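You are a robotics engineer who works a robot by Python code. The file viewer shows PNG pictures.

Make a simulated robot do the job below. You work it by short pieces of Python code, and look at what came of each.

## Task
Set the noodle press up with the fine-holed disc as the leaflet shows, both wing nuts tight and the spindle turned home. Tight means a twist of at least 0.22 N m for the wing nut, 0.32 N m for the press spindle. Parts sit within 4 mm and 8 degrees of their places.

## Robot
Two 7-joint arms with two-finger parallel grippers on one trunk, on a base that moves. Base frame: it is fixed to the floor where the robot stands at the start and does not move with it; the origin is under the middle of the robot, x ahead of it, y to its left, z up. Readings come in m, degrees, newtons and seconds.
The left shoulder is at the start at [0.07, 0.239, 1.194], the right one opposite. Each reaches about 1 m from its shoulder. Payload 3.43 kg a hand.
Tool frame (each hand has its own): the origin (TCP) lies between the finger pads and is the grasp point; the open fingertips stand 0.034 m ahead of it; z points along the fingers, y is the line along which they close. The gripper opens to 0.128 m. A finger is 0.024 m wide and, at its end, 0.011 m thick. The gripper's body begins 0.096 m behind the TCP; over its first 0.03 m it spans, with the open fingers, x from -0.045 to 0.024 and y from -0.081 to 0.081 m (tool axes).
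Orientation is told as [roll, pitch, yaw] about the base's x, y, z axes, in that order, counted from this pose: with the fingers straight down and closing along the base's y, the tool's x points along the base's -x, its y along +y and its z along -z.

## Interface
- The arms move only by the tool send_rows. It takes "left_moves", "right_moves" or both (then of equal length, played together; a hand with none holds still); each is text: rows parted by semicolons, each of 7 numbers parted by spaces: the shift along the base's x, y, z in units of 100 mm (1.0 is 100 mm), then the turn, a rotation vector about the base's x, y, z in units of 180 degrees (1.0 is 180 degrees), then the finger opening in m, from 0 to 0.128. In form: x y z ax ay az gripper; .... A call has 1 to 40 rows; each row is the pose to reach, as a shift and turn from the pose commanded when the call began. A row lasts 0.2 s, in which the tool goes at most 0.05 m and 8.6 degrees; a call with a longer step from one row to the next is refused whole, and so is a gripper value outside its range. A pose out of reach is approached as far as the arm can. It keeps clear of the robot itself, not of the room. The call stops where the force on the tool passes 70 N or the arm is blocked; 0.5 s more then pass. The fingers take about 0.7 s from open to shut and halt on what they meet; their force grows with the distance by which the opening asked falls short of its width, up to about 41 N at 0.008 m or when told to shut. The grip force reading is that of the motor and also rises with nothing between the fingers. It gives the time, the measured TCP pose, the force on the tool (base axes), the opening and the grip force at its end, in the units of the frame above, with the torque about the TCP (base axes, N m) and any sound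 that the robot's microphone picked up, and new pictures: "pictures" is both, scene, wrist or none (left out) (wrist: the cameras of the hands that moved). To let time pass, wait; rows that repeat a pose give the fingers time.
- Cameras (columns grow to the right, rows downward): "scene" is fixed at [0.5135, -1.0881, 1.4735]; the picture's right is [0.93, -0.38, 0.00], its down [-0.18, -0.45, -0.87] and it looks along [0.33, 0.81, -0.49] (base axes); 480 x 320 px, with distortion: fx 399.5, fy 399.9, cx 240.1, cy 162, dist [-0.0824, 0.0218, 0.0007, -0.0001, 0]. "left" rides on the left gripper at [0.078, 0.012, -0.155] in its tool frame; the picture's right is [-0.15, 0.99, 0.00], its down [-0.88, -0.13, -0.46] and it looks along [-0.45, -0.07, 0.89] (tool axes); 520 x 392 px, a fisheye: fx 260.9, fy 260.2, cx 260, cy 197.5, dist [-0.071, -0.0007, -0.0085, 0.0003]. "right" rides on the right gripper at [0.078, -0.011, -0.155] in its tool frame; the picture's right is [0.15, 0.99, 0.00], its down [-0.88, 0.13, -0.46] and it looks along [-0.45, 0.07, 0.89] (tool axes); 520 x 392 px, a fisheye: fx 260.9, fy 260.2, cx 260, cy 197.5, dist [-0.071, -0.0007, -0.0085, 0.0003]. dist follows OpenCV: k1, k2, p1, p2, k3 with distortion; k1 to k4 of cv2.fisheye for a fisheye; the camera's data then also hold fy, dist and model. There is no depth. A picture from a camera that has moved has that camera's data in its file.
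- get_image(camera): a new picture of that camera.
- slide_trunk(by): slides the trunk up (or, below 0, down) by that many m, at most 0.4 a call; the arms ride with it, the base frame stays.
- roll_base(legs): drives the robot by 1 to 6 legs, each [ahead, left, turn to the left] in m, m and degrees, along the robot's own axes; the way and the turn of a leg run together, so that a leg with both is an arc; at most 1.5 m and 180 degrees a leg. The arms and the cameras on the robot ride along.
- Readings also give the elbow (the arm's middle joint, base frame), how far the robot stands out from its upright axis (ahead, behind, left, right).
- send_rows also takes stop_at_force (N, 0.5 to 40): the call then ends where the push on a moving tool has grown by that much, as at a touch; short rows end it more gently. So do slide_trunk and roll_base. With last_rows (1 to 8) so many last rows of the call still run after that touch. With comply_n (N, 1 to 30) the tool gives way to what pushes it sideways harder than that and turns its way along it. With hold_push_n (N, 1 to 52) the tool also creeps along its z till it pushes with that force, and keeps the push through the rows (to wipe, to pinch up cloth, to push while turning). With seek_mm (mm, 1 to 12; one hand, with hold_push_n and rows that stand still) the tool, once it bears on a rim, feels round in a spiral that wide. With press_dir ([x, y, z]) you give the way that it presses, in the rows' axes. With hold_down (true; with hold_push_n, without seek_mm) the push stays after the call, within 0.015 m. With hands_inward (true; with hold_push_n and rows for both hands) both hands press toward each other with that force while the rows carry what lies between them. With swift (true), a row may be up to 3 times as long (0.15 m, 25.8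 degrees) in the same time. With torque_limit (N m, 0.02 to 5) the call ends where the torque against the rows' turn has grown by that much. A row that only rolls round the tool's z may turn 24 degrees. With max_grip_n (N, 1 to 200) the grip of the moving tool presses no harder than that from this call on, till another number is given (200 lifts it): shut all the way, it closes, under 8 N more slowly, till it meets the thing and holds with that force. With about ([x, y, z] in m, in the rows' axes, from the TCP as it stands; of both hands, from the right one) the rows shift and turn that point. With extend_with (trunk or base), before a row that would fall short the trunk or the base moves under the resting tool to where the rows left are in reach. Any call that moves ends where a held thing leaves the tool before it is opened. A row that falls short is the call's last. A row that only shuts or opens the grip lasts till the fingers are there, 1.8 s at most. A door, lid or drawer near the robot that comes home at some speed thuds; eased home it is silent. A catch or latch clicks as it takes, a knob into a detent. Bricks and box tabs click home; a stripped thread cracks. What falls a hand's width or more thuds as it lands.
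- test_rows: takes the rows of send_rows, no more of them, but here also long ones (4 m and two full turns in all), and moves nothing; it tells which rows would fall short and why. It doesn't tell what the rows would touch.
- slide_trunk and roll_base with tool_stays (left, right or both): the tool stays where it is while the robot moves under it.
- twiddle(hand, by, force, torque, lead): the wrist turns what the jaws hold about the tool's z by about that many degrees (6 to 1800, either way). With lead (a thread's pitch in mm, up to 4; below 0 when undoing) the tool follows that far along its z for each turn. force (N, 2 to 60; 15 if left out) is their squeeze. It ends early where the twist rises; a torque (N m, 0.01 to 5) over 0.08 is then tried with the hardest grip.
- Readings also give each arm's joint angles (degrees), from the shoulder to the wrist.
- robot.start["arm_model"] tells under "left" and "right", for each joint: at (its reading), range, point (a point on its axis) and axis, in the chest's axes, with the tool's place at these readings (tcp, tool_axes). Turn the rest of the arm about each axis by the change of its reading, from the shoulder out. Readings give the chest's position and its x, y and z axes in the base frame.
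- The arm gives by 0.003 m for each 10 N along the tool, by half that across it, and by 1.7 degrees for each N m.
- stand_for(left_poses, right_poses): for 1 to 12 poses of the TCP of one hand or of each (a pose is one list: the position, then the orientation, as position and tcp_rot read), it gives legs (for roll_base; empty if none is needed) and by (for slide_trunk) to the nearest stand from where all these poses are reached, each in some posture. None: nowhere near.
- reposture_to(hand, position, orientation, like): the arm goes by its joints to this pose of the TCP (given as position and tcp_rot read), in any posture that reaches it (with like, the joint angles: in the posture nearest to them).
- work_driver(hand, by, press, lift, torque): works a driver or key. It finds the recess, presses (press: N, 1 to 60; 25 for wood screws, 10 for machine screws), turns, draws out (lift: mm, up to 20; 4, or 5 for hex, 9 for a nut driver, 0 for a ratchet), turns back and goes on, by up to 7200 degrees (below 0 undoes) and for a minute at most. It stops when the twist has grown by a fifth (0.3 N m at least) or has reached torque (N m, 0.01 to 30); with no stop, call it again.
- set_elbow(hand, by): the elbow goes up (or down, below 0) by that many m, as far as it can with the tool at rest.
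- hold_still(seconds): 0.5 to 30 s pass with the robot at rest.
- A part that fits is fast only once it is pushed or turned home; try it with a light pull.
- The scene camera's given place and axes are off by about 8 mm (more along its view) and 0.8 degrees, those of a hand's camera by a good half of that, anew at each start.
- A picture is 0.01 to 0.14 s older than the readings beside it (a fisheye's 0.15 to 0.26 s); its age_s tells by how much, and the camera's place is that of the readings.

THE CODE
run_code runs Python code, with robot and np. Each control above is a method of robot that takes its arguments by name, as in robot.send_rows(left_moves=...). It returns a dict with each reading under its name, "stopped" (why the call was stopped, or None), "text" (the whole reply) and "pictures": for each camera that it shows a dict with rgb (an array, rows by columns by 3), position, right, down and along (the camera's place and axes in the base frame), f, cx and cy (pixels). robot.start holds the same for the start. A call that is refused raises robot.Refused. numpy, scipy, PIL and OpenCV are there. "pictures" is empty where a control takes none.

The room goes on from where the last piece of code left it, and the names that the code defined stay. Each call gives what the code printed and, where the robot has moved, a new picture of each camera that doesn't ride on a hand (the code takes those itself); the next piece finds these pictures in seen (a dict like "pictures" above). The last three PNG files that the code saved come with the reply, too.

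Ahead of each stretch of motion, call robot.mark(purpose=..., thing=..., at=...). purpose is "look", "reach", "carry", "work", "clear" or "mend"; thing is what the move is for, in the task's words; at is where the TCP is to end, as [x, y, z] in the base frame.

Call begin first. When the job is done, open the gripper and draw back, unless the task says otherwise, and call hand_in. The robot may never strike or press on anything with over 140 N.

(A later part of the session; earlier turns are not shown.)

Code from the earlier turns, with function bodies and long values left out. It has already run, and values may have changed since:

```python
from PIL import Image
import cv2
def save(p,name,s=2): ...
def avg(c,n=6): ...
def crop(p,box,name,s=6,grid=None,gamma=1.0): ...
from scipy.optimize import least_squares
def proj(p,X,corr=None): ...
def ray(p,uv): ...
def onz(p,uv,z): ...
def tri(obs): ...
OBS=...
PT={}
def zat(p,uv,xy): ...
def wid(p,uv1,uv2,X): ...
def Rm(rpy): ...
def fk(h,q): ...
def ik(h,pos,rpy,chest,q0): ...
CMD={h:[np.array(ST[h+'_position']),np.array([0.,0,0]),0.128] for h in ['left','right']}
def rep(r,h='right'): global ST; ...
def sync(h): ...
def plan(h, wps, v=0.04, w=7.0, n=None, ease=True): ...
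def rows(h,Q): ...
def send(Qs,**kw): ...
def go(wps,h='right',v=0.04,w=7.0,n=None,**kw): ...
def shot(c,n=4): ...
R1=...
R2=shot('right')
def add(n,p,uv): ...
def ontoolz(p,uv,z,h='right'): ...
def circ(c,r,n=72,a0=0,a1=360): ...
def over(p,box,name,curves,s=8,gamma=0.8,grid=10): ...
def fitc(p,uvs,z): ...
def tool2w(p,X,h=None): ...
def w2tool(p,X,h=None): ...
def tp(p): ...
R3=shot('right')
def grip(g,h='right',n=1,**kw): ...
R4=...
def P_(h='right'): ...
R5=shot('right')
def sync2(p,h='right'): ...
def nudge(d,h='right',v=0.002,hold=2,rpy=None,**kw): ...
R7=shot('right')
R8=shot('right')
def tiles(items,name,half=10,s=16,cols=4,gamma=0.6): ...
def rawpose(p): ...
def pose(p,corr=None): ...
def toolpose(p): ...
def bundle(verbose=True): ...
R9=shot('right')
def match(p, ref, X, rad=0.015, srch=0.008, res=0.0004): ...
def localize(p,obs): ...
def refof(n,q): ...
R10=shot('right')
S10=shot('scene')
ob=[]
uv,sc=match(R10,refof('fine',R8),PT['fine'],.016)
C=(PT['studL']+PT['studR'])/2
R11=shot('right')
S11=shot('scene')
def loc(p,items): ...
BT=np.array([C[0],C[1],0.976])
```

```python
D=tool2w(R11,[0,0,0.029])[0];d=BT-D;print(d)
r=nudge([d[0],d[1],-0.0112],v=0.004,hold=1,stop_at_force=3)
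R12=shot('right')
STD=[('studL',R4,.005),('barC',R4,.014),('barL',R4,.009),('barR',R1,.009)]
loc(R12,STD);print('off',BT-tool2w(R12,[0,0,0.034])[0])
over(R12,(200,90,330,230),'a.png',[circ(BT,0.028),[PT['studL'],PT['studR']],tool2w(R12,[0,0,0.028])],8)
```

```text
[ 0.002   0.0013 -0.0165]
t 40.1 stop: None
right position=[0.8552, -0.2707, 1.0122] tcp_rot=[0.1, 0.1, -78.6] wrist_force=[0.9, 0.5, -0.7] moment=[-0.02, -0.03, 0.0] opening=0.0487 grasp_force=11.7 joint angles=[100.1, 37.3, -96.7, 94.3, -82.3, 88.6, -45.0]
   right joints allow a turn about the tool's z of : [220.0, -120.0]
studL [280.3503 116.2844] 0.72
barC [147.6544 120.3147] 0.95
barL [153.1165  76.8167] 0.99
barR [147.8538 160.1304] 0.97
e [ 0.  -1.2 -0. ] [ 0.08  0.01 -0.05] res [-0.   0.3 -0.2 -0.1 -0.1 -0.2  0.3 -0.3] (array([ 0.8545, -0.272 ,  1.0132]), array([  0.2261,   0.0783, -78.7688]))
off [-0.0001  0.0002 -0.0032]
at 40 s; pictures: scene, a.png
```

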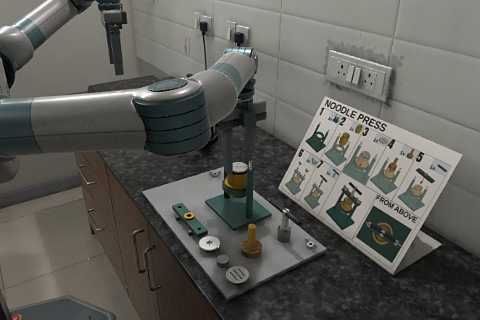

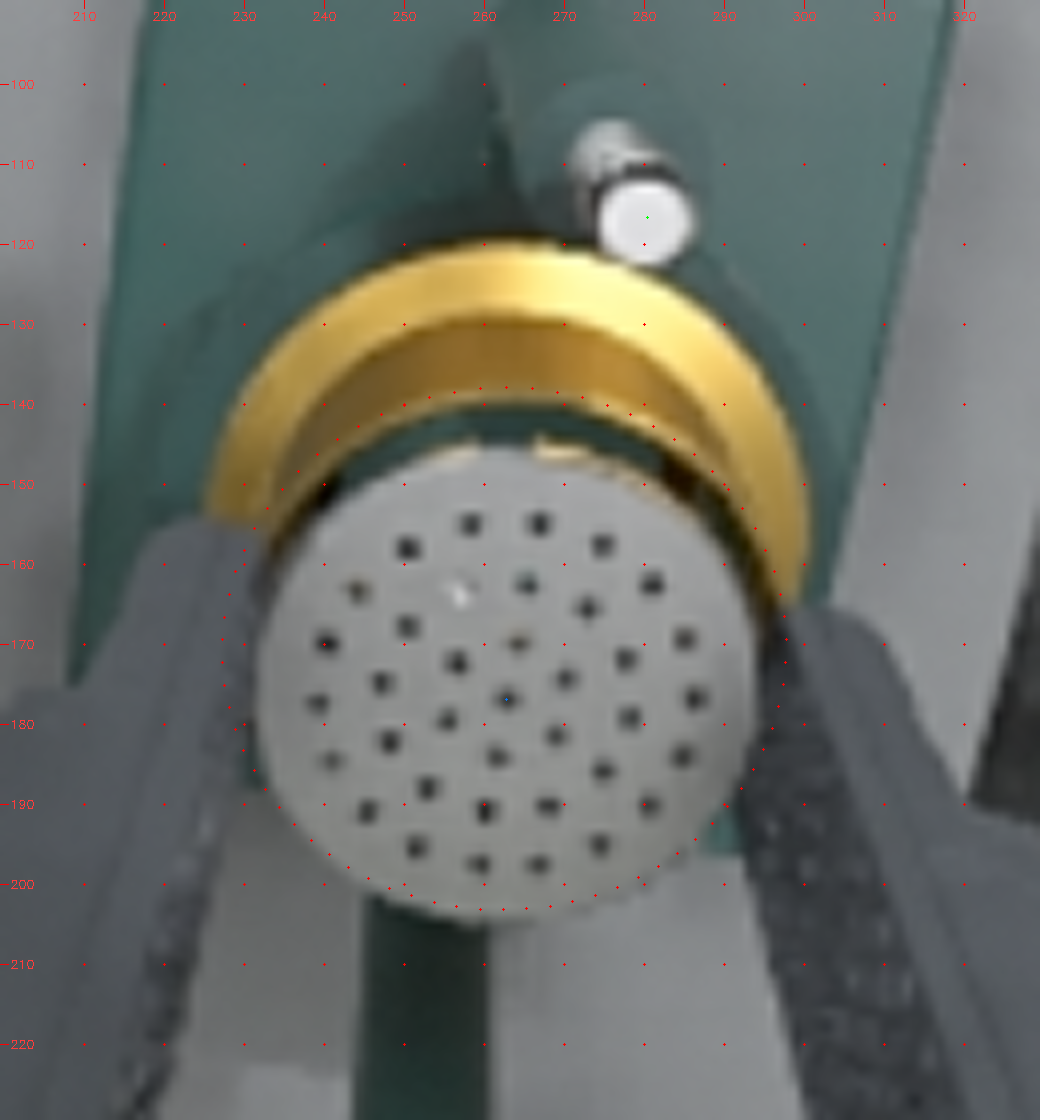

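```python
r=nudge([-0.0001,0.0001,-0.0025],v=0.003,hold=1,stop_at_force=2.5)
R13=shot('right');loc(R13,STD);off=BT-tool2w(R13,[0,0,0.034])[0];print('off',off)
if np.hypot(*off[:2])<0.0009:
    r=grip(0.062);print(r['text'])
    R14=shot('right');over(R14,(200,90,330,230),'a.png',[[PT['studL'],PT['studR']]],8)
```

```text
t 41.2 stop: stopped in row 2 (right hand): the force on the tool changed by as much as was asked; the commanded pose now lies on the row's line, as far along as the tool got
right position=[0.8552, -0.2702, 1.0102] tcp_rot=[0.1, 0.1, -78.6] wrist_force=[0.8, -0.6, 0.0] moment=[-0.02, 0.0, 0.01] opening=0.0487 grasp_force=12.0 joint angles=[100.0, 37.4, -96.6, 94.3, -82.4, 88.6, -45.0]
   right joints allow a turn about the tool's z of : [220.0, -120.0]
   stopped in row 2 (right hand) : the force on the tool changed by as much as was asked; the commanded pose now lies on the row's line, as far along as the tool got
studL [280.0356 117.1259] 0.69
barC [146.5198 120.8795] 0.95
barL [152.052   77.0618] 0.99
barR [146.6043 161.1431] 0.95
e [ 0.   0.3 -0.7] [ 0.04 -0.01  0.02] res [-0.2  0.1 -0.2  0.1  0.5 -0.3] (array([ 0.8548, -0.2712,  1.0109]), array([  0.2461,   0.0794, -78.7131]))
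off [-0.0005 -0.0005 -0.0009]
t 41.5 stop: None
right position=[0.8553, -0.2699, 1.0103] tcp_rot=[0.0, 0.1, -78.7] wrist_force=[-0.1, 0.1, -0.1] moment=[0.02, 0.0, 0.03] opening=0.0615 grasp_force=0.1 joint angles=[100.0, 37.3, -96.6, 94.2, -82.4, 88.6, -45.0]
   left_mean force : [0.03, 0.26, -0.03]
   right_mean force : [0.25, 0.03, -0.11]
   right joints allow a turn about the tool's z of : [220.0, -120.0]
time_s: 41.5
left_position: [0.6299, 0.1807, 1.175]
left_tcp_rot: [0.1, 0.0, -0.2]
left_wrist_force: [-0.3, -0.4, -0.1]
left_mean force: [0.03, 0.26, -0.03]
left_moment: [-0.01, -0.01, -0.04]
left_opening: 0.128
left_grasp_force: 0.0
left_joint angles: [116.5, 51.7, -82.1, 127.0, -59.1, 102.1, -100.2]
left_elbow: [0.5416, 0.4966, 1.3306]
right_position: [0.8553, -0.2699, 1.0103]
right_tcp_rot: [0.0, 0.1, -78.7]
right_wrist_force: [-0.1, 0.1, -0.1]
right_mean force: [0.25, 0.03, -0.11]
right_moment: [0.02, 0.0, 0.03]
right_opening: 0.0615
right_grasp_force: 0.1
right_joint angles: [100.0, 37.3, -96.6, 94.2, -82.4, 88.6, -45.0]
right_elbow: [0.6358, -0.5334, 1.2508]
right joints allow a turn about the tool's z of: [220.0, -120.0]
trunk travel left (down, up): [-0.673, 0.267]
robot x, y, heading: [0.2084, -0.0595, -0.2]
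stands out: [0.713, 0.299, 0.629, 0.549]
chest position: [0.2167, -0.0585, 1.1941]
chest axes: [[1.0, -0.0028, -0.004], [0.0028, 1.0, -0.0002], [0.004, 0.0002, 1.0]]
at 42 s; pictures: scene, a.png
```

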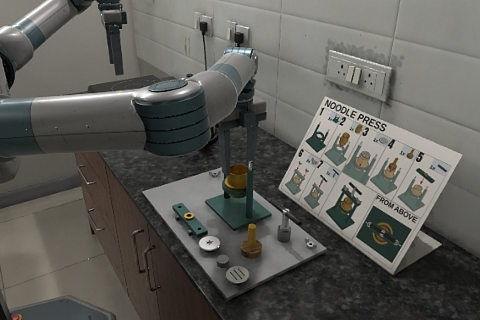

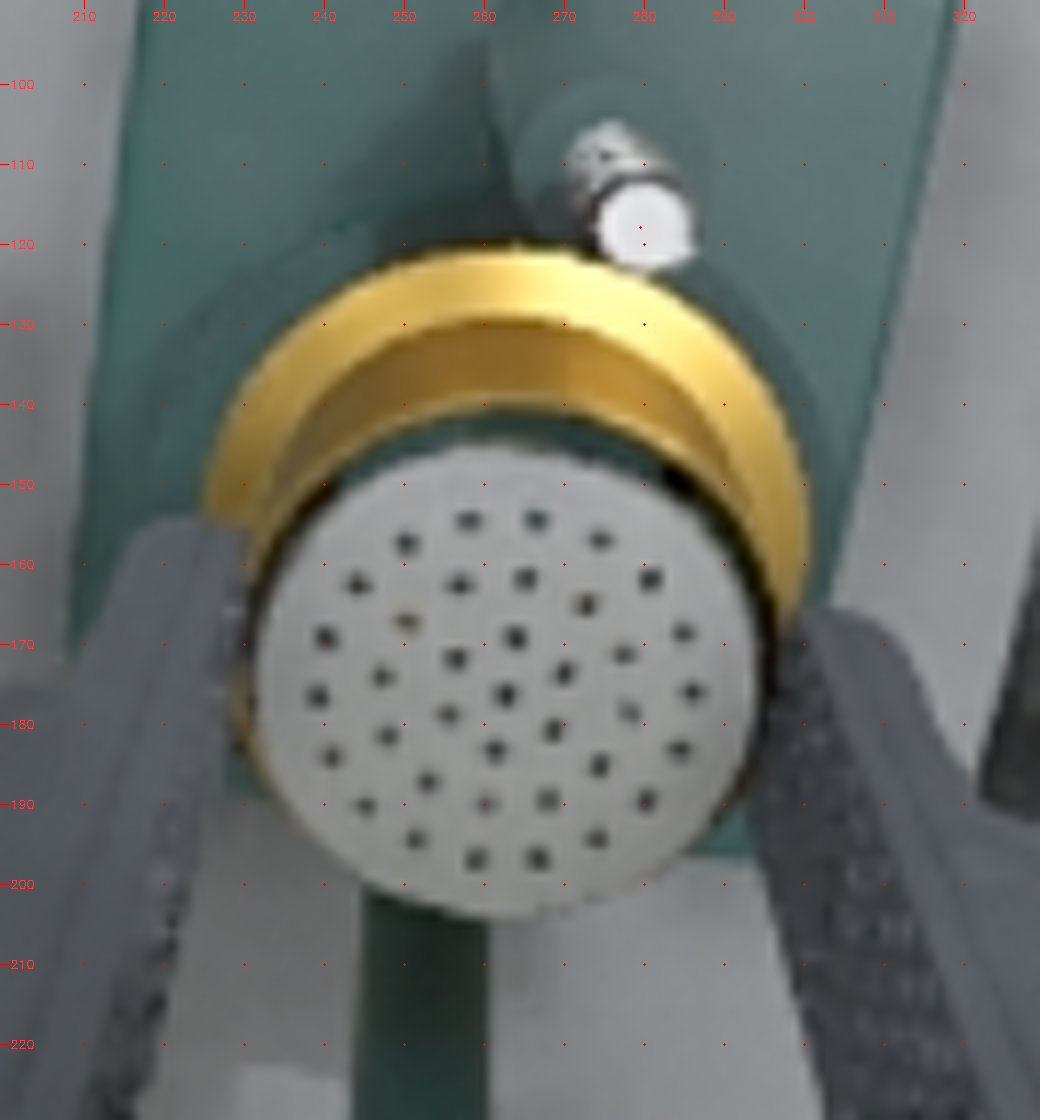

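```python
R14=shot('right');print(R14['age_s']);over(R14,(200,90,330,230),'a.png',[circ([C[0],C[1],0.912],0.0242,36)],8)
```

```text
0.176
at 42 s; pictures: a.png
```

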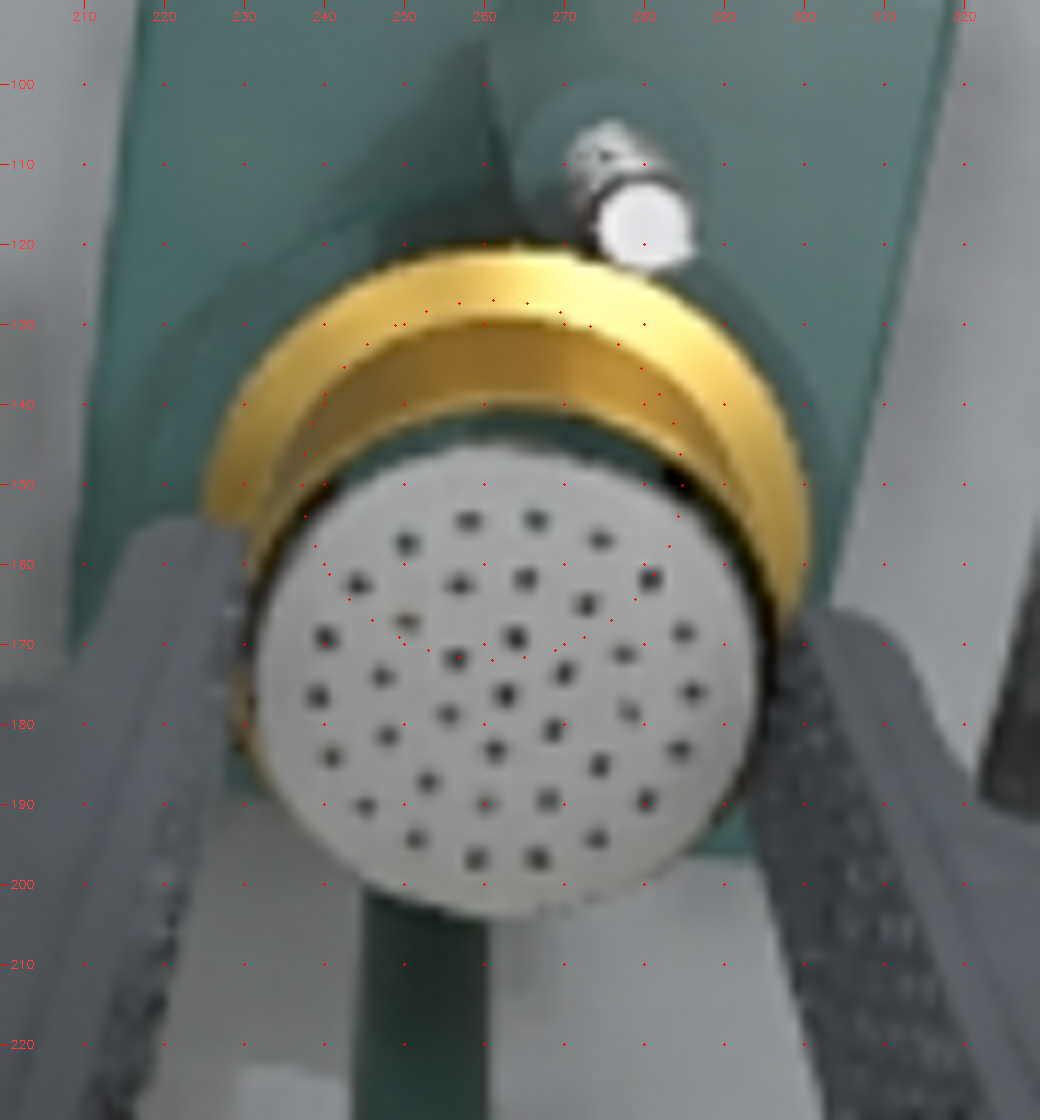

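```python
CMD['right'][0]=np.array([0.855,-0.271,1.0105]);CMD['right'][1]=np.array([0.,0,-79])
robot.mark(purpose='clear',thing='fine-holed disc',at=[0.852,-0.28,1.08])
r=go([([0.855,-0.271,1.05],None,None),([0.852,-0.28,1.082],None,0.05)],v=0.03)
R14=shot('right');loc(R14,STD);over(R14,(200,70,330,210),'a.png',[circ([C[0],C[1],0.912],0.0242,36)],8)
```

```text
t 43.0 stop: None
right position=[0.8507, -0.2773, 1.0793] tcp_rot=[0.1, 0.3, -78.7] wrist_force=[0.0, -0.1, 0.6] moment=[0.0, 0.04, 0.01] opening=0.0497 grasp_force=0.1 joint angles=[104.9, 37.7, -93.7, 92.8, -78.1, 94.5, -46.2]
   right joints allow a turn about the tool's z of : [220.0, -120.0]
studL [281.0515  97.5453] 0.95
barC [168.8353 107.6351] 0.96
barL [174.198  71.374] 0.99
barR [166.6896 142.7039] 0.83
e [ 0.  -0.4 -1.6] [ 0.02 -0.04  0.04] res [-0.1 -0.  -0.1  0.3 -0.2  0.2  0.9 -0.6] (array([ 0.8508, -0.279 ,  1.0782]), array([  0.2055,   0.1763, -78.7577]))
at 43 s; pictures: scene, a.png
```

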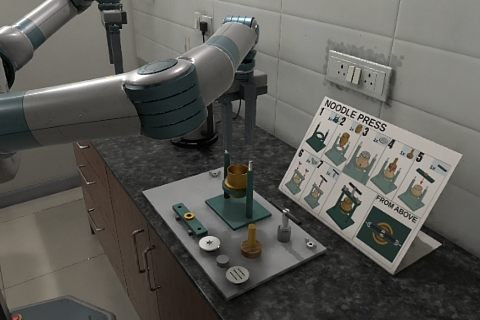

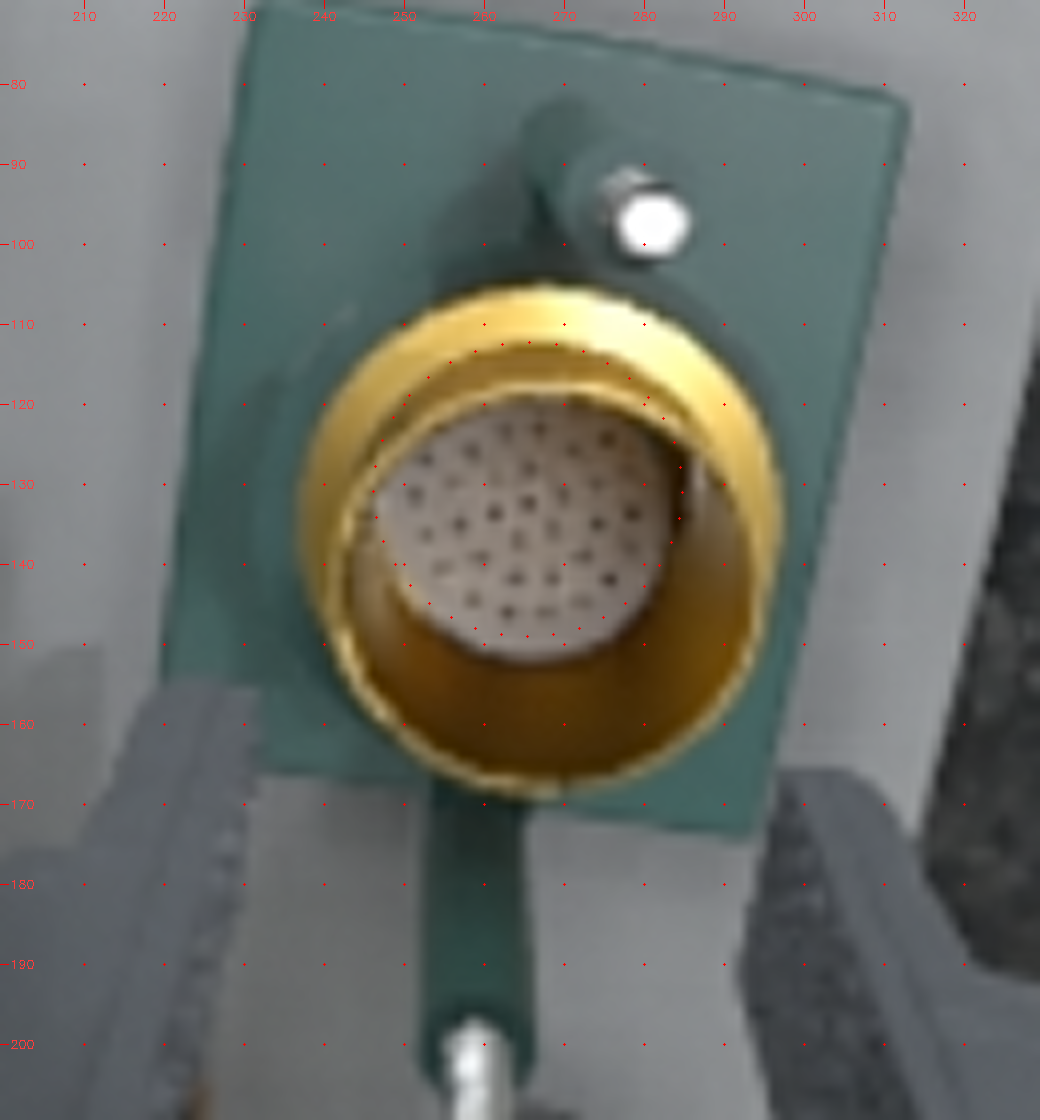

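```python
print('centre',zat(R14,(265.5,132.3),C))
for z in [0.912,0.916,0.92,0.924]: print(fitc(R14,[(265.5,152.2),(283.6,135),(246.5,133),(278.7,146),(252.7,147)],z))
B=PT['barrelTop'];print(B)
for z in [0.853,0.857,0.861]: print('lip',fitc(R3,[(260,180.5),(235,163),(285.5,165),(243,174.3),(278,174.3)],z),fitc(R3,[(260,175.3),(239.5,160),(282,160)],z))
def top(p,c,name,r=0.03,res=0.00006,curves=(),gain=1.):
    g=np.arange(-int(r/res),int(r/res)+1)*res;xx,yy=np.meshgrid(g,-g)
    uv=proj(p,np.c_[xx.ravel()+c[0],yy.ravel()+c[1],np.full(xx.size,c[2])]).astype(np.float32)
    im=np.clip(gain*cv2.remap(p['rgb'].astype(np.float32),uv[:,0].reshape(xx.shape),uv[:,1].reshape(xx.shape),cv2.INTER_CUBIC),0,255).astype(np.uint8)
    for X in curves:
        for x in X: cv2.circle(im,(int((x[0]-c[0]+r)/res),int((c[1]-x[1]+r)/res)),1,(255,0,0),-1)
    Image.fromarray(im).save(name)
c=onz(R14,(265.5,132.3),0.917);top(R14,c,'a.png',curves=[circ(c,k) for k in(.006,.012,.0182,.0243)],gain=1.6)
c=PT['fine'];top(R10,c,'b.png',curves=[circ(c,k) for k in(.006,.012,.0182,.0243)],gain=1.3)
```

```text
centre [ 0.8543 -0.2718  0.9204]
(array([ 0.8557, -0.2763,  0.912 ]), np.float64(0.023319771124130695))
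(array([ 0.8553, -0.2755,  0.916 ]), np.float64(0.023029073329537))
(array([ 0.8549, -0.2746,  0.92  ]), np.float64(0.02273837553495037))
(array([ 0.8544, -0.2738,  0.924 ]), np.float64(0.02244767774035872))
[ 0.751  -0.1376  0.9202]
lip (array([ 0.752 , -0.1376,  0.853 ]), np.float64(0.024942310158949228)) (array([ 0.7519, -0.1369,  0.853 ]), np.float64(0.020304702905950923))
lip (array([ 0.7515, -0.1364,  0.857 ]), np.float64(0.024506908796677256)) (array([ 0.7514, -0.1358,  0.857 ]), np.float64(0.019950257176992628))
lip (array([ 0.751 , -0.1352,  0.861 ]), np.float64(0.02407150743440332)) (array([ 0.7509, -0.1346,  0.861 ]), np.float64(0.019595811448044866))
at 43 s; pictures: a.png, b.png
```

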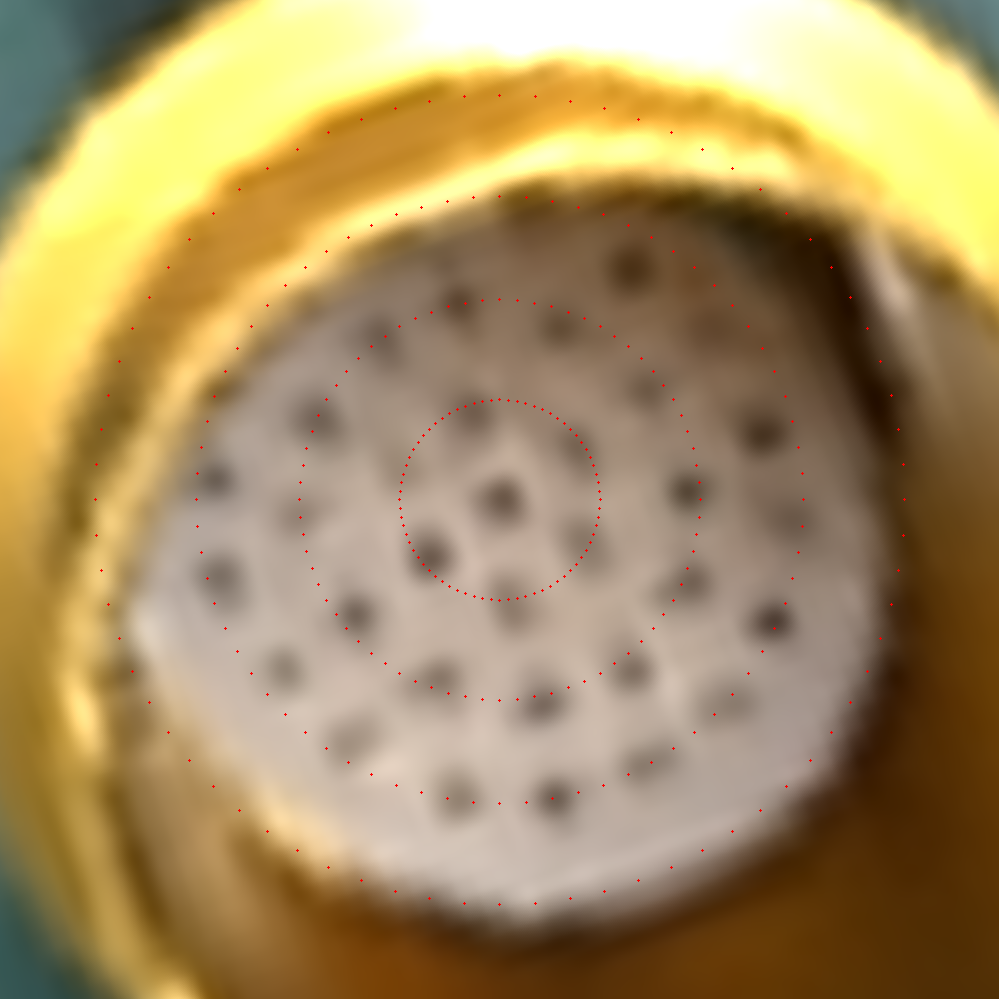

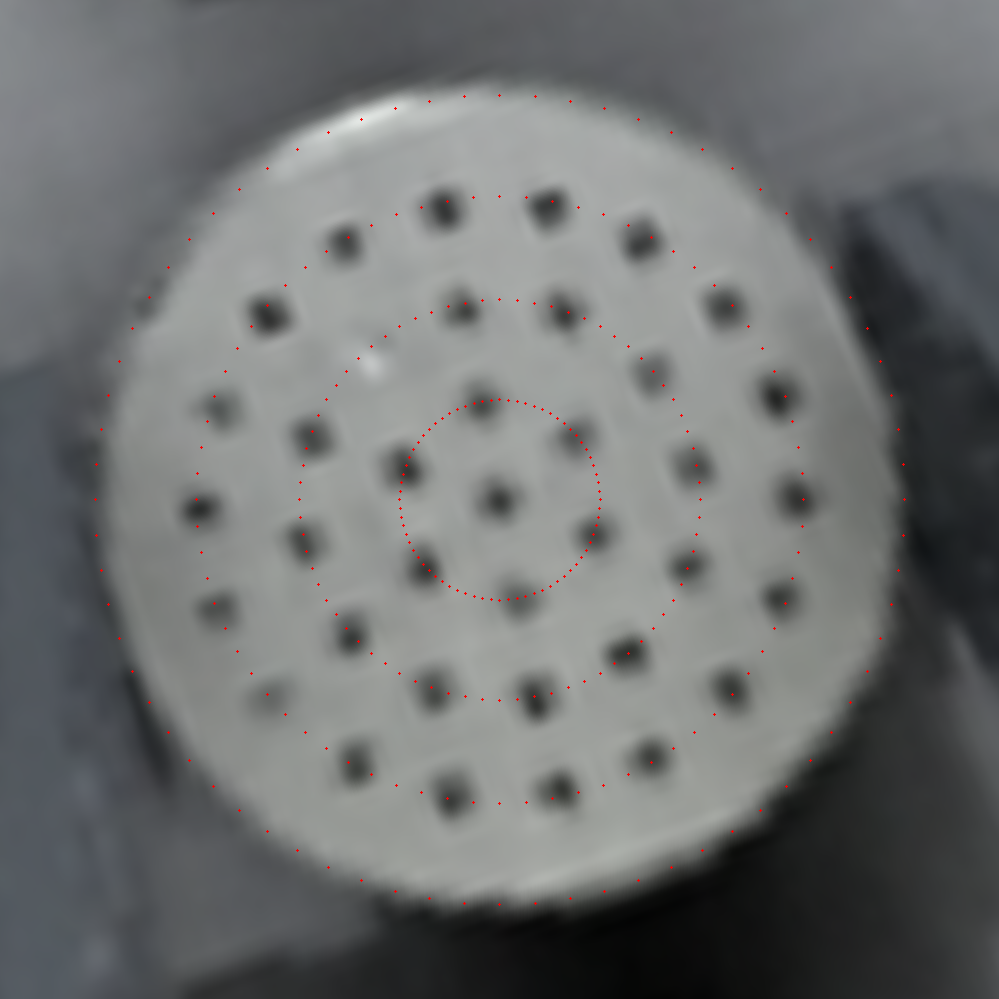

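```python
def px2w(c,u,v,r=0.03,res=0.00006): return np.array([c[0]+u*res-r,c[1]-(v*res-r),c[2]])
cA=onz(R14,(265.5,132.3),0.917)
rings={0:[(500,500)],1:[(430,555),(512,600),(585,550),(575,450),(470,415)],2:[(688,490),(690,582),(632,670),(540,703),(438,680),(357,614),(295,512),(320,422),(380,340),(457,303),(556,326),(645,390)],3:[(630,268),(762,432),(790,520),(772,622),(725,705),(648,765),(553,797),(455,797),(350,740),(283,668),(218,578),(214,480)]}
rr={0:0,1:0.0059,2:0.0119,3:0.0178}
pts=[(k,ray(R14,proj(R14,px2w(cA,*uv))[0])) for k in rings for uv in rings[k]]
def f(x):
    n=np.array([x[3],x[4],1]);n/=np.linalg.norm(n);o=[]
    for k,(t,d) in pts:
        X=t+d*((x[:3]-t)@n)/(d@n)
        o+=list((X-x[:3])[:2]) if k==0 else [np.linalg.norm(X-x[:3])-rr[k]]
    return np.r_[np.array(o)/0.0003,(x[:2]-C[:2])/0.001]
for s0 in [(0,0),(.3,.3),(-.3,-.3),(.3,-.3),(-.3,.5),(0,.9)]:
    s=least_squares(f,np.r_[cA,s0],x_scale=[.001]*3+[.1,.1]);print(s.x,round(s.cost,1),np.degrees(np.arctan(np.hypot(*s.x[3:]))))
```

```text
[ 0.8541 -0.2723  0.9192 -0.3955 -0.1012] 23.7 22.208363891465513
[ 0.8544 -0.272   0.9196  0.219   0.5509] 15.6 30.661952318038807
[ 0.8541 -0.2723  0.9192 -0.3955 -0.1012] 23.7 22.208365848669622
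[ 0.8541 -0.2723  0.9192 -0.3955 -0.1012] 23.7 22.20836663375511
[ 0.8544 -0.272   0.9196  0.219   0.5509] 15.6 30.661948371715383
[ 0.8544 -0.272   0.9196  0.219   0.5509] 15.6 30.66194631856032
at 43 s; pictures: none, as the robot has not moved
```

```python
robot.mark(purpose='reach',thing='plunger',at=[0.8207,-0.4359,0.94])
Q=plan('right',[([0.845,-0.37,1.082],None,0.04)],v=0.03);r=send({'right':np.vstack([Q,Q[-1]])})
R15=shot('right');loc(R15,STD+[('studR',R1,.004),('star',R8,.018)]);over(R15,(230,10,360,130),'a.png',[circ([C[0],C[1],0.913],0.0242,36)],8)
S15=shot('scene');over(S15,(200,125,280,225),'b.png',[],10)
c=np.r_[C[:2],0.913];top(R15,c,'c.png',curves=[circ(c,k) for k in(.0059,.0119,.0178,.0243)],gain=1.6)
```

```text
t 44.6 stop: None
right position=[0.8443, -0.3689, 1.0819] tcp_rot=[0.1, 0.4, -78.6] wrist_force=[0.1, 0.9, 0.9] moment=[0.01, -0.01, -0.02] opening=0.0399 grasp_force=0.0 joint angles=[105.8, 47.0, -94.5, 93.3, -78.9, 96.0, -55.0]
   right joints allow a turn about the tool's z of : [230.0, -110.0]
studL [326.7243   9.9981] 0.94
barC [193.4995  49.7105] 0.9
barL [201.1293  16.9877] 0.98
barR [188.8465  85.4455] 0.99
studR [304.6547 125.958 ] 0.85
star [185.2407 118.9277] 0.92
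e [ 0.2  0.2 -1.5] [-0.    0.01  0.03] res [-0.1  0.2 -0.1  0.2 -0.2  0.1  0.2 -0.   0.2 -0.2 -0.  -0.2] (array([ 0.8437, -0.3695,  1.0809]), array([  0.2086,   0.3292, -78.6219]))
at 45 s; pictures: scene, a.png, b.png, c.png
```

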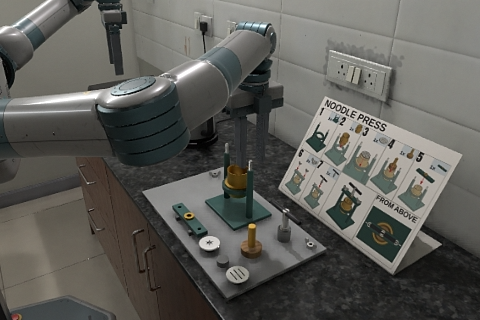

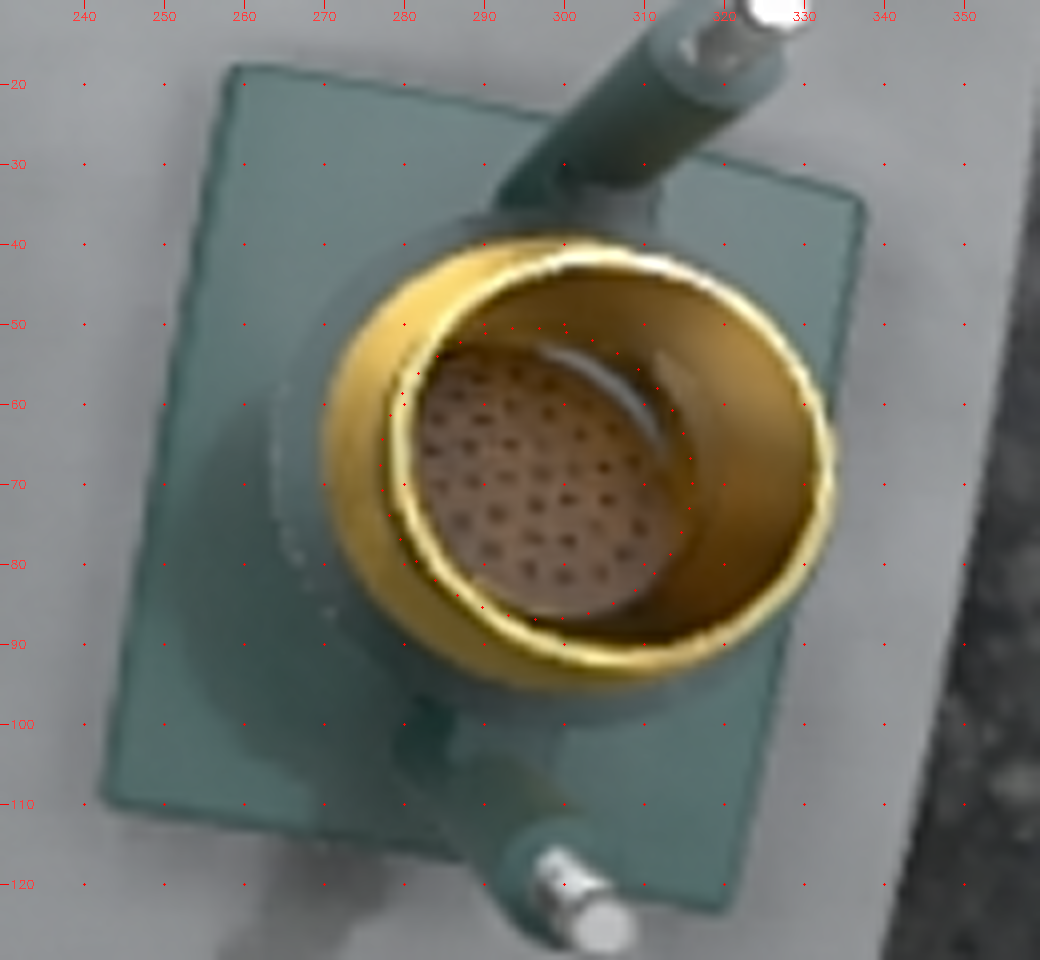

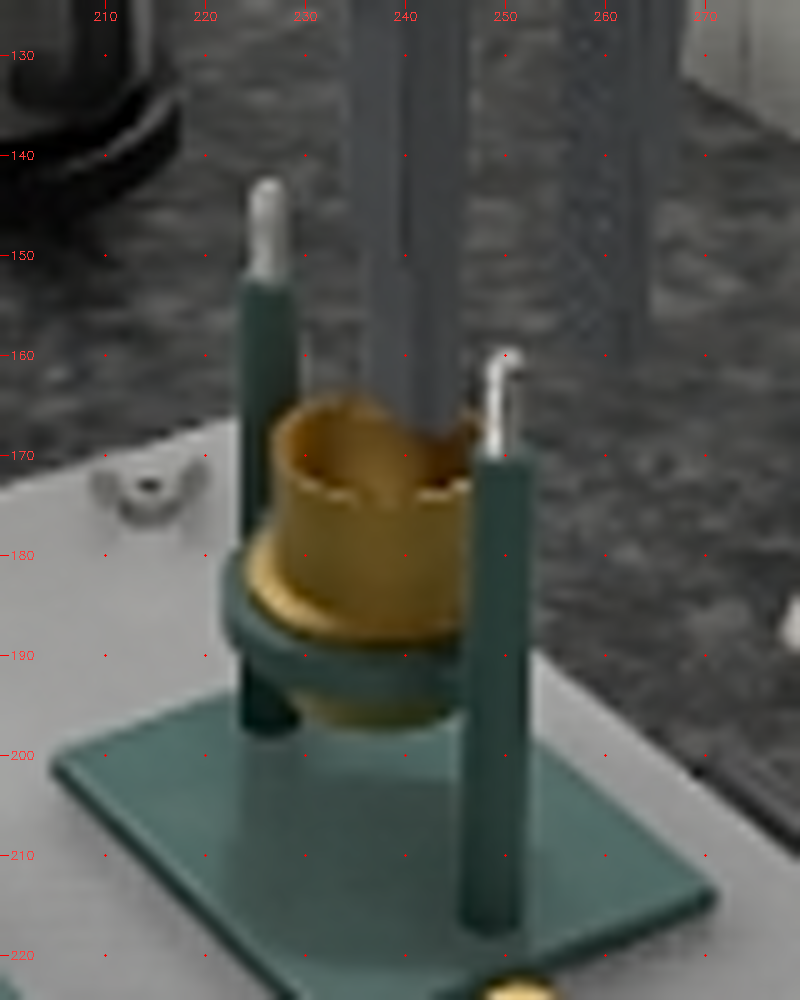

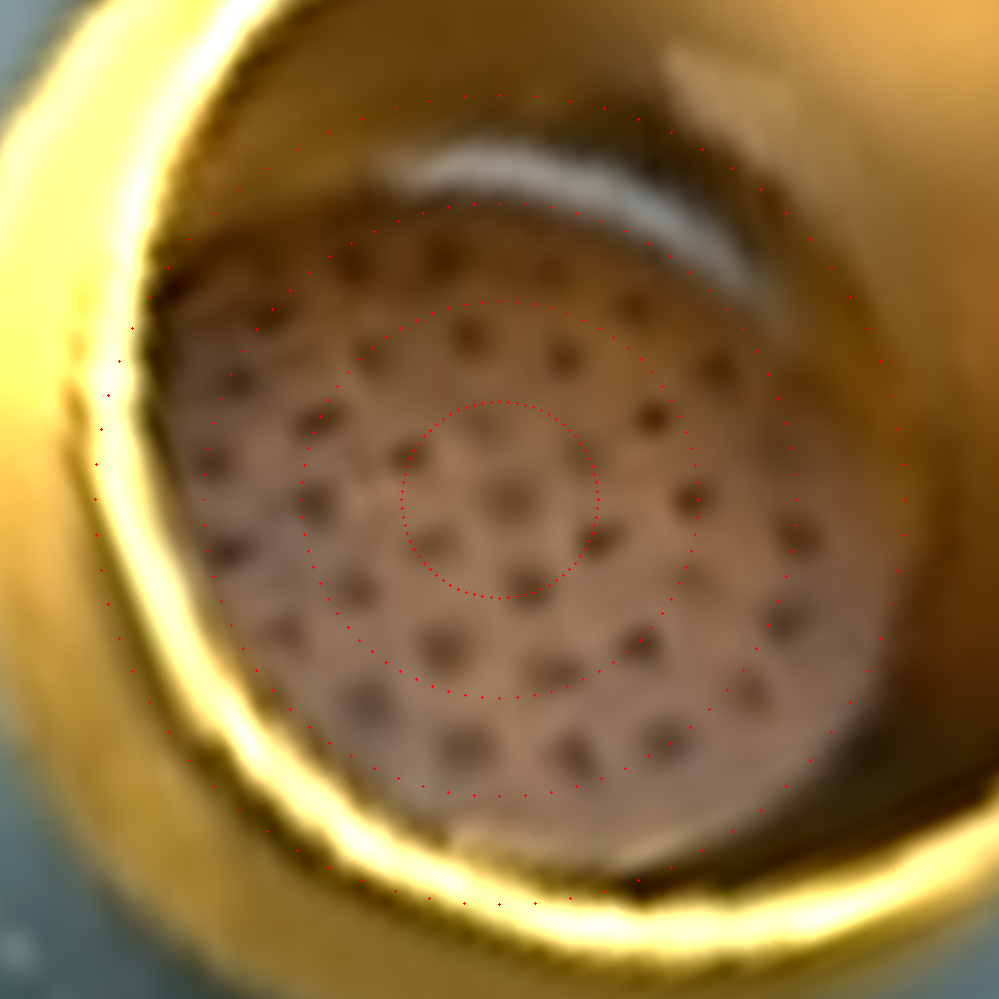

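```python
cB=np.r_[C[:2],0.913]
rings2={0:[(511,498)],1:[(408,457),(483,425),(585,462),(598,540),(528,585),(430,543)],2:[(468,337),(565,358),(653,418),(692,497),(690,580),(640,645),(553,670),(442,648),(355,590),(314,502),(320,420),(372,357)],3:[(800,537),(787,620),(745,692),(665,742),(573,757),(465,748),(365,703),(282,633),(228,553),(211,463),(236,382),(270,315),(350,265),(442,258),(555,268),(637,303),(718,370)]}
pts=[(k,ray(R14,proj(R14,px2w(cA,*uv))[0])) for k in rings for uv in rings[k]]+[(k,ray(R15,proj(R15,px2w(cB,*uv))[0])) for k in rings2 for uv in rings2[k]]
s=least_squares(f,np.r_[cA,.2,.5],x_scale=[.001]*3+[.1,.1]);print(s.x,round(s.cost,1),np.degrees(np.arctan(np.hypot(*s.x[3:]))),C)
dc=s.x[:3];n=np.r_[s.x[3:],1];n/=np.linalg.norm(n);e1=np.cross(n,[0,0,1]);e1/=np.linalg.norm(e1);e2=np.cross(n,e1)
a=np.radians(np.arange(0,360,4));rim=dc+0.0243*(np.outer(np.cos(a),e1)+np.outer(np.sin(a),e2))
for nm,X in [('low top',dc+0.0243*e2),('low bottom',dc+0.0243*e2-0.003*n),('high top',dc-0.0243*e2),('high bot',dc-0.0243*e2-.003*n)]: print(nm,X,np.hypot(*(X-C)[:2]))
over(R15,(265,35,340,100),'a.png',[rim,rim-0.003*n,circ([C[0],C[1],0.9095],0.0203),circ([C[0],C[1],0.9095],0.025)],15,0.6)
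over(R14,(230,105,305,175),'b.png',[rim,rim-0.003*n],14,0.6)
B=PT['barrelTop']
over(R2,(235,110,305,190),'c.png',[circ([B[0],B[1],0.8535],0.0203),circ([B[0],B[1],0.8535],0.025),circ([B[0],B[1],0.8493],0.0203),circ(B,0.026)],13,0.6)
```

```text
[ 0.8543 -0.2722  0.9186  0.2013  0.5564] 30.6 30.612186043850457 [ 0.8545 -0.2717  1.0262]
low top [ 0.8614 -0.2525  0.9062] 0.020357109731854322
low bottom [ 0.8609 -0.254   0.9036] 0.01882943633036495
high top [ 0.8472 -0.2919  0.931 ] 0.021469690479057155
high bot [ 0.8467 -0.2933  0.9284] 0.02299736388414126
at 45 s; pictures: a.png, b.png, c.png
```

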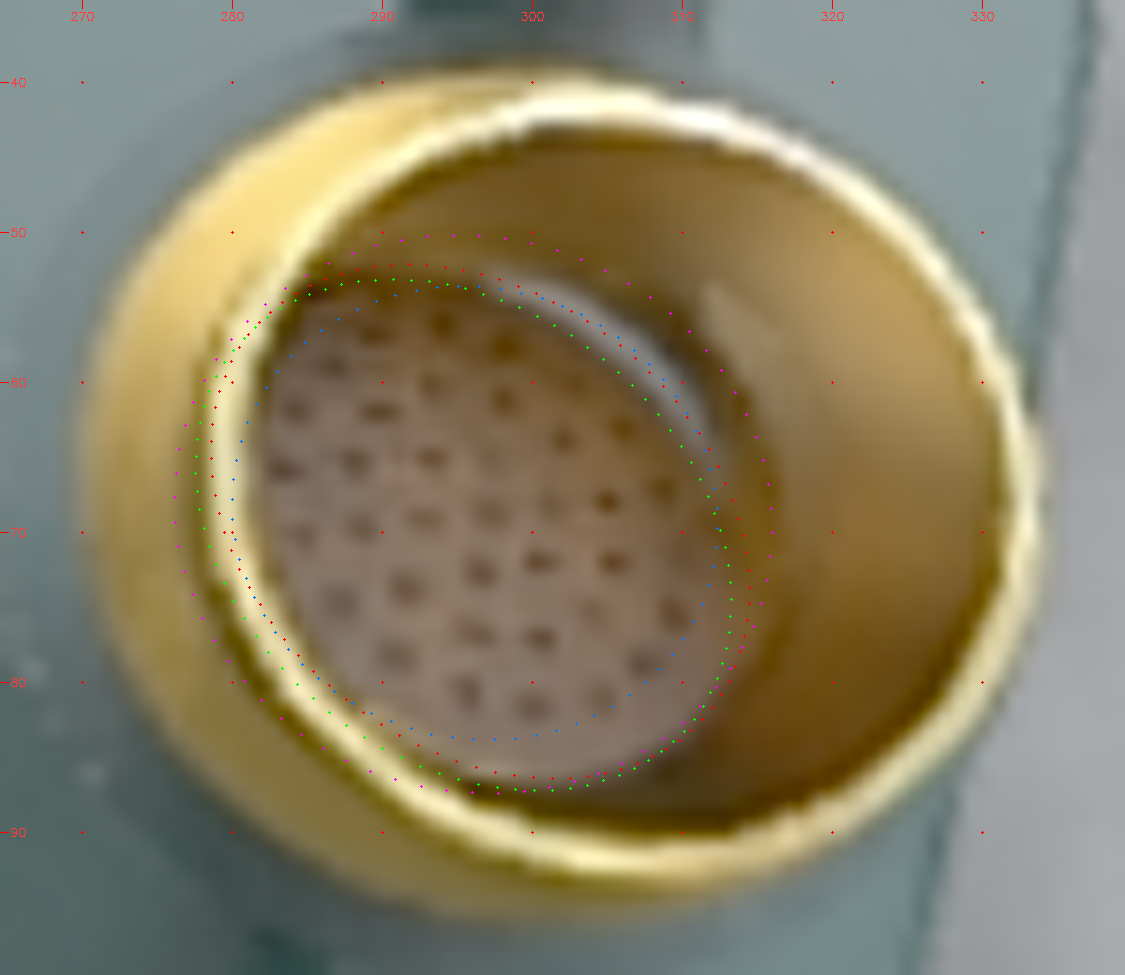

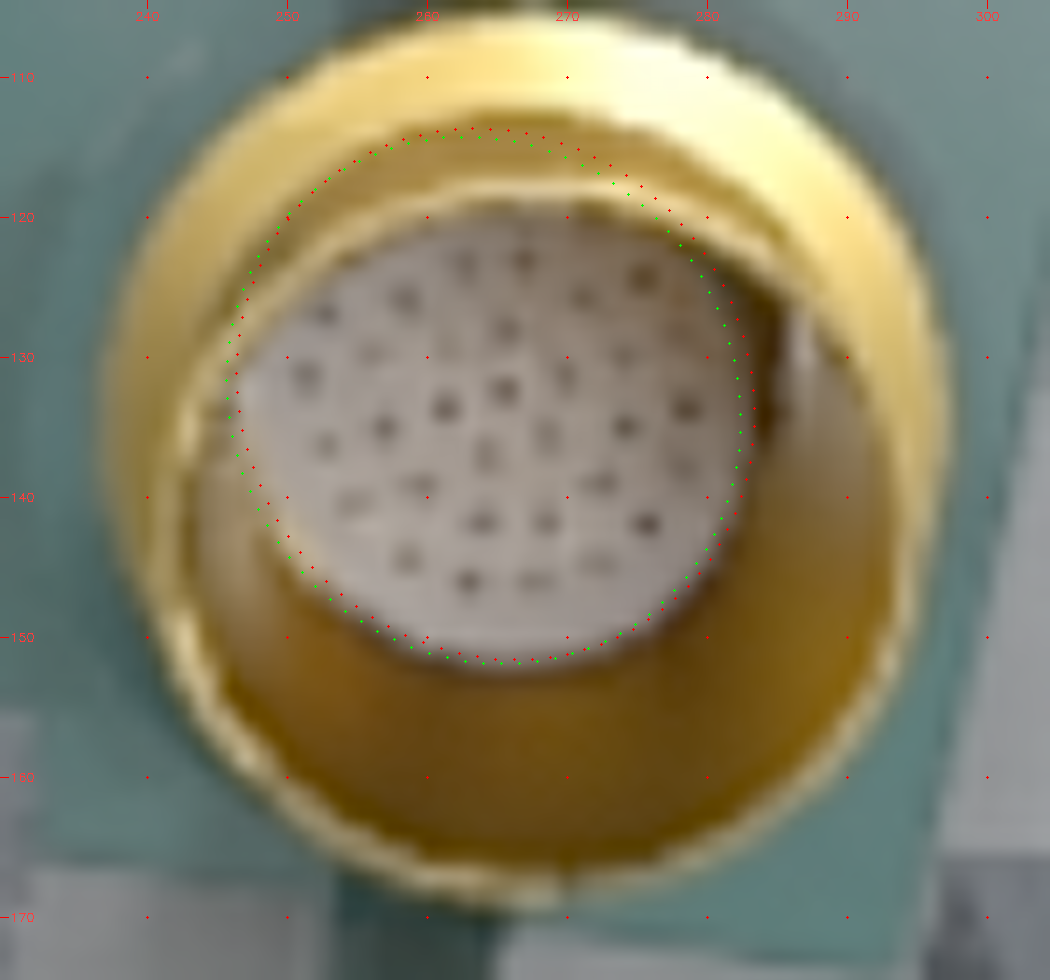

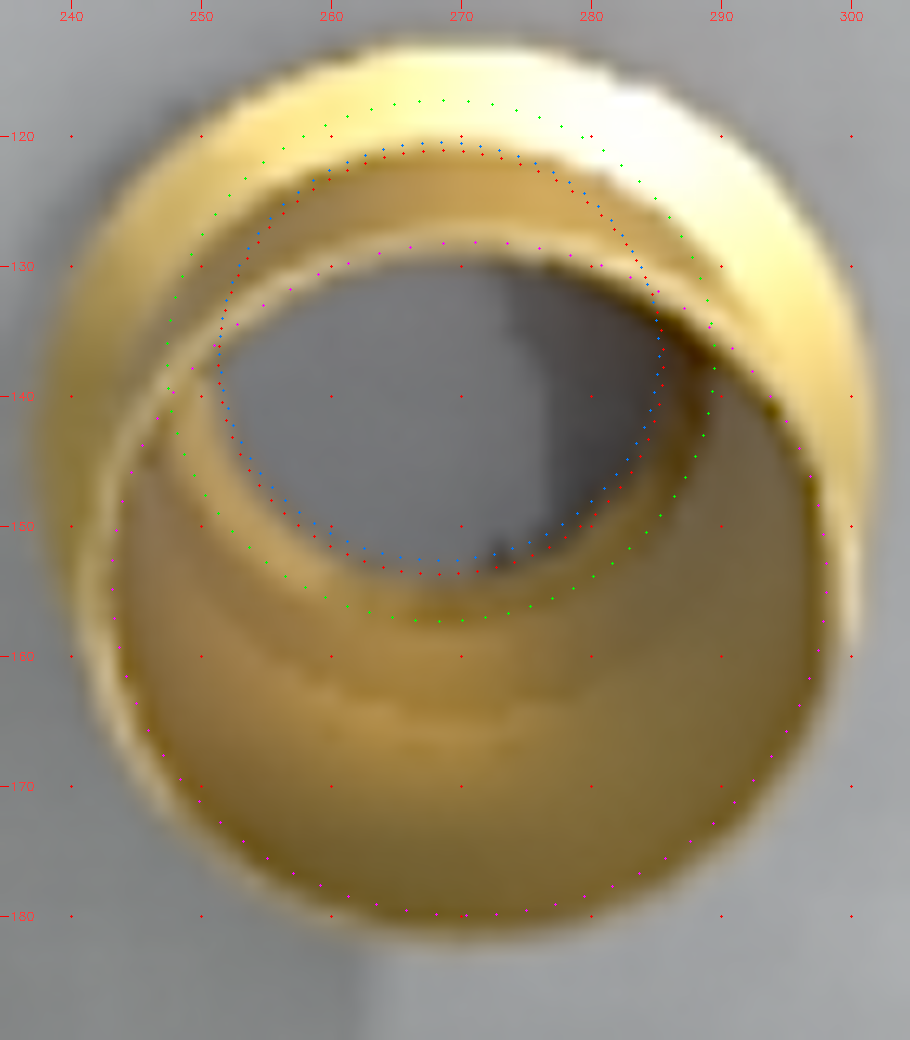

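```python
robot.mark(purpose='mend',thing='barrel, to level the tilted fine-holed disc',at=[C[0],C[1],0.984])
Q=plan('right',[([C[0],C[1]-0.004,1.078],None,0.07),([C[0],C[1],1.04],None,None),([C[0]+0.0005,C[1]-0.0005,0.984],None,None)],v=0.028);r=send({'right':np.vstack([Q,Q[-1]])})
R16=shot('right');loc(R16,[('studL',R5,.005),('barC',R7,.014),('barL',R4,.009),('barR',R1,.009)]);print(w2tool(R16,BT))
over(R16,(200,100,330,240),'a.png',[circ(BT,0.028)],7)
PG=np.r_[PT['fine'][:2],0.8656]
over(S15,(195,225,265,285),'b.png',[circ(PG,0.014)],14);top(R15,PG,'c.png',r=0.08,res=0.0002,curves=[circ(PG,0.014),circ(PG,0.028),circ(PG,0.035)])
```

```text
t 47.0 stop: None
right position=[0.8539, -0.2729, 0.9845] tcp_rot=[0.3, -0.1, -78.7] wrist_force=[-0.7, 0.0, 0.3] moment=[-0.01, 0.01, -0.02] opening=0.0697 grasp_force=0.1 joint angles=[97.9, 37.9, -97.2, 95.0, -84.4, 86.8, -44.8]
   right joints allow a turn about the tool's z of : [220.0, -120.0]
studL [288.1265 123.1037] 0.81
barC [138.8891 123.0776] 0.97
barL [145.0491  75.6574] 0.99
barR [140.2687 165.9089] 0.98
e [ 0.  -0.1  0. ] [-0.02  0.    0.06] res [ 0.  -0.1  0.1  0.1 -0.3  0.   0.3 -0. ] (array([ 0.8539, -0.2739,  0.986 ]), array([  0.202 ,  -0.0216, -78.7119]))
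[0.002  0.0009 0.01  ]
at 47 s; pictures: scene, a.png, b.png, c.png
```

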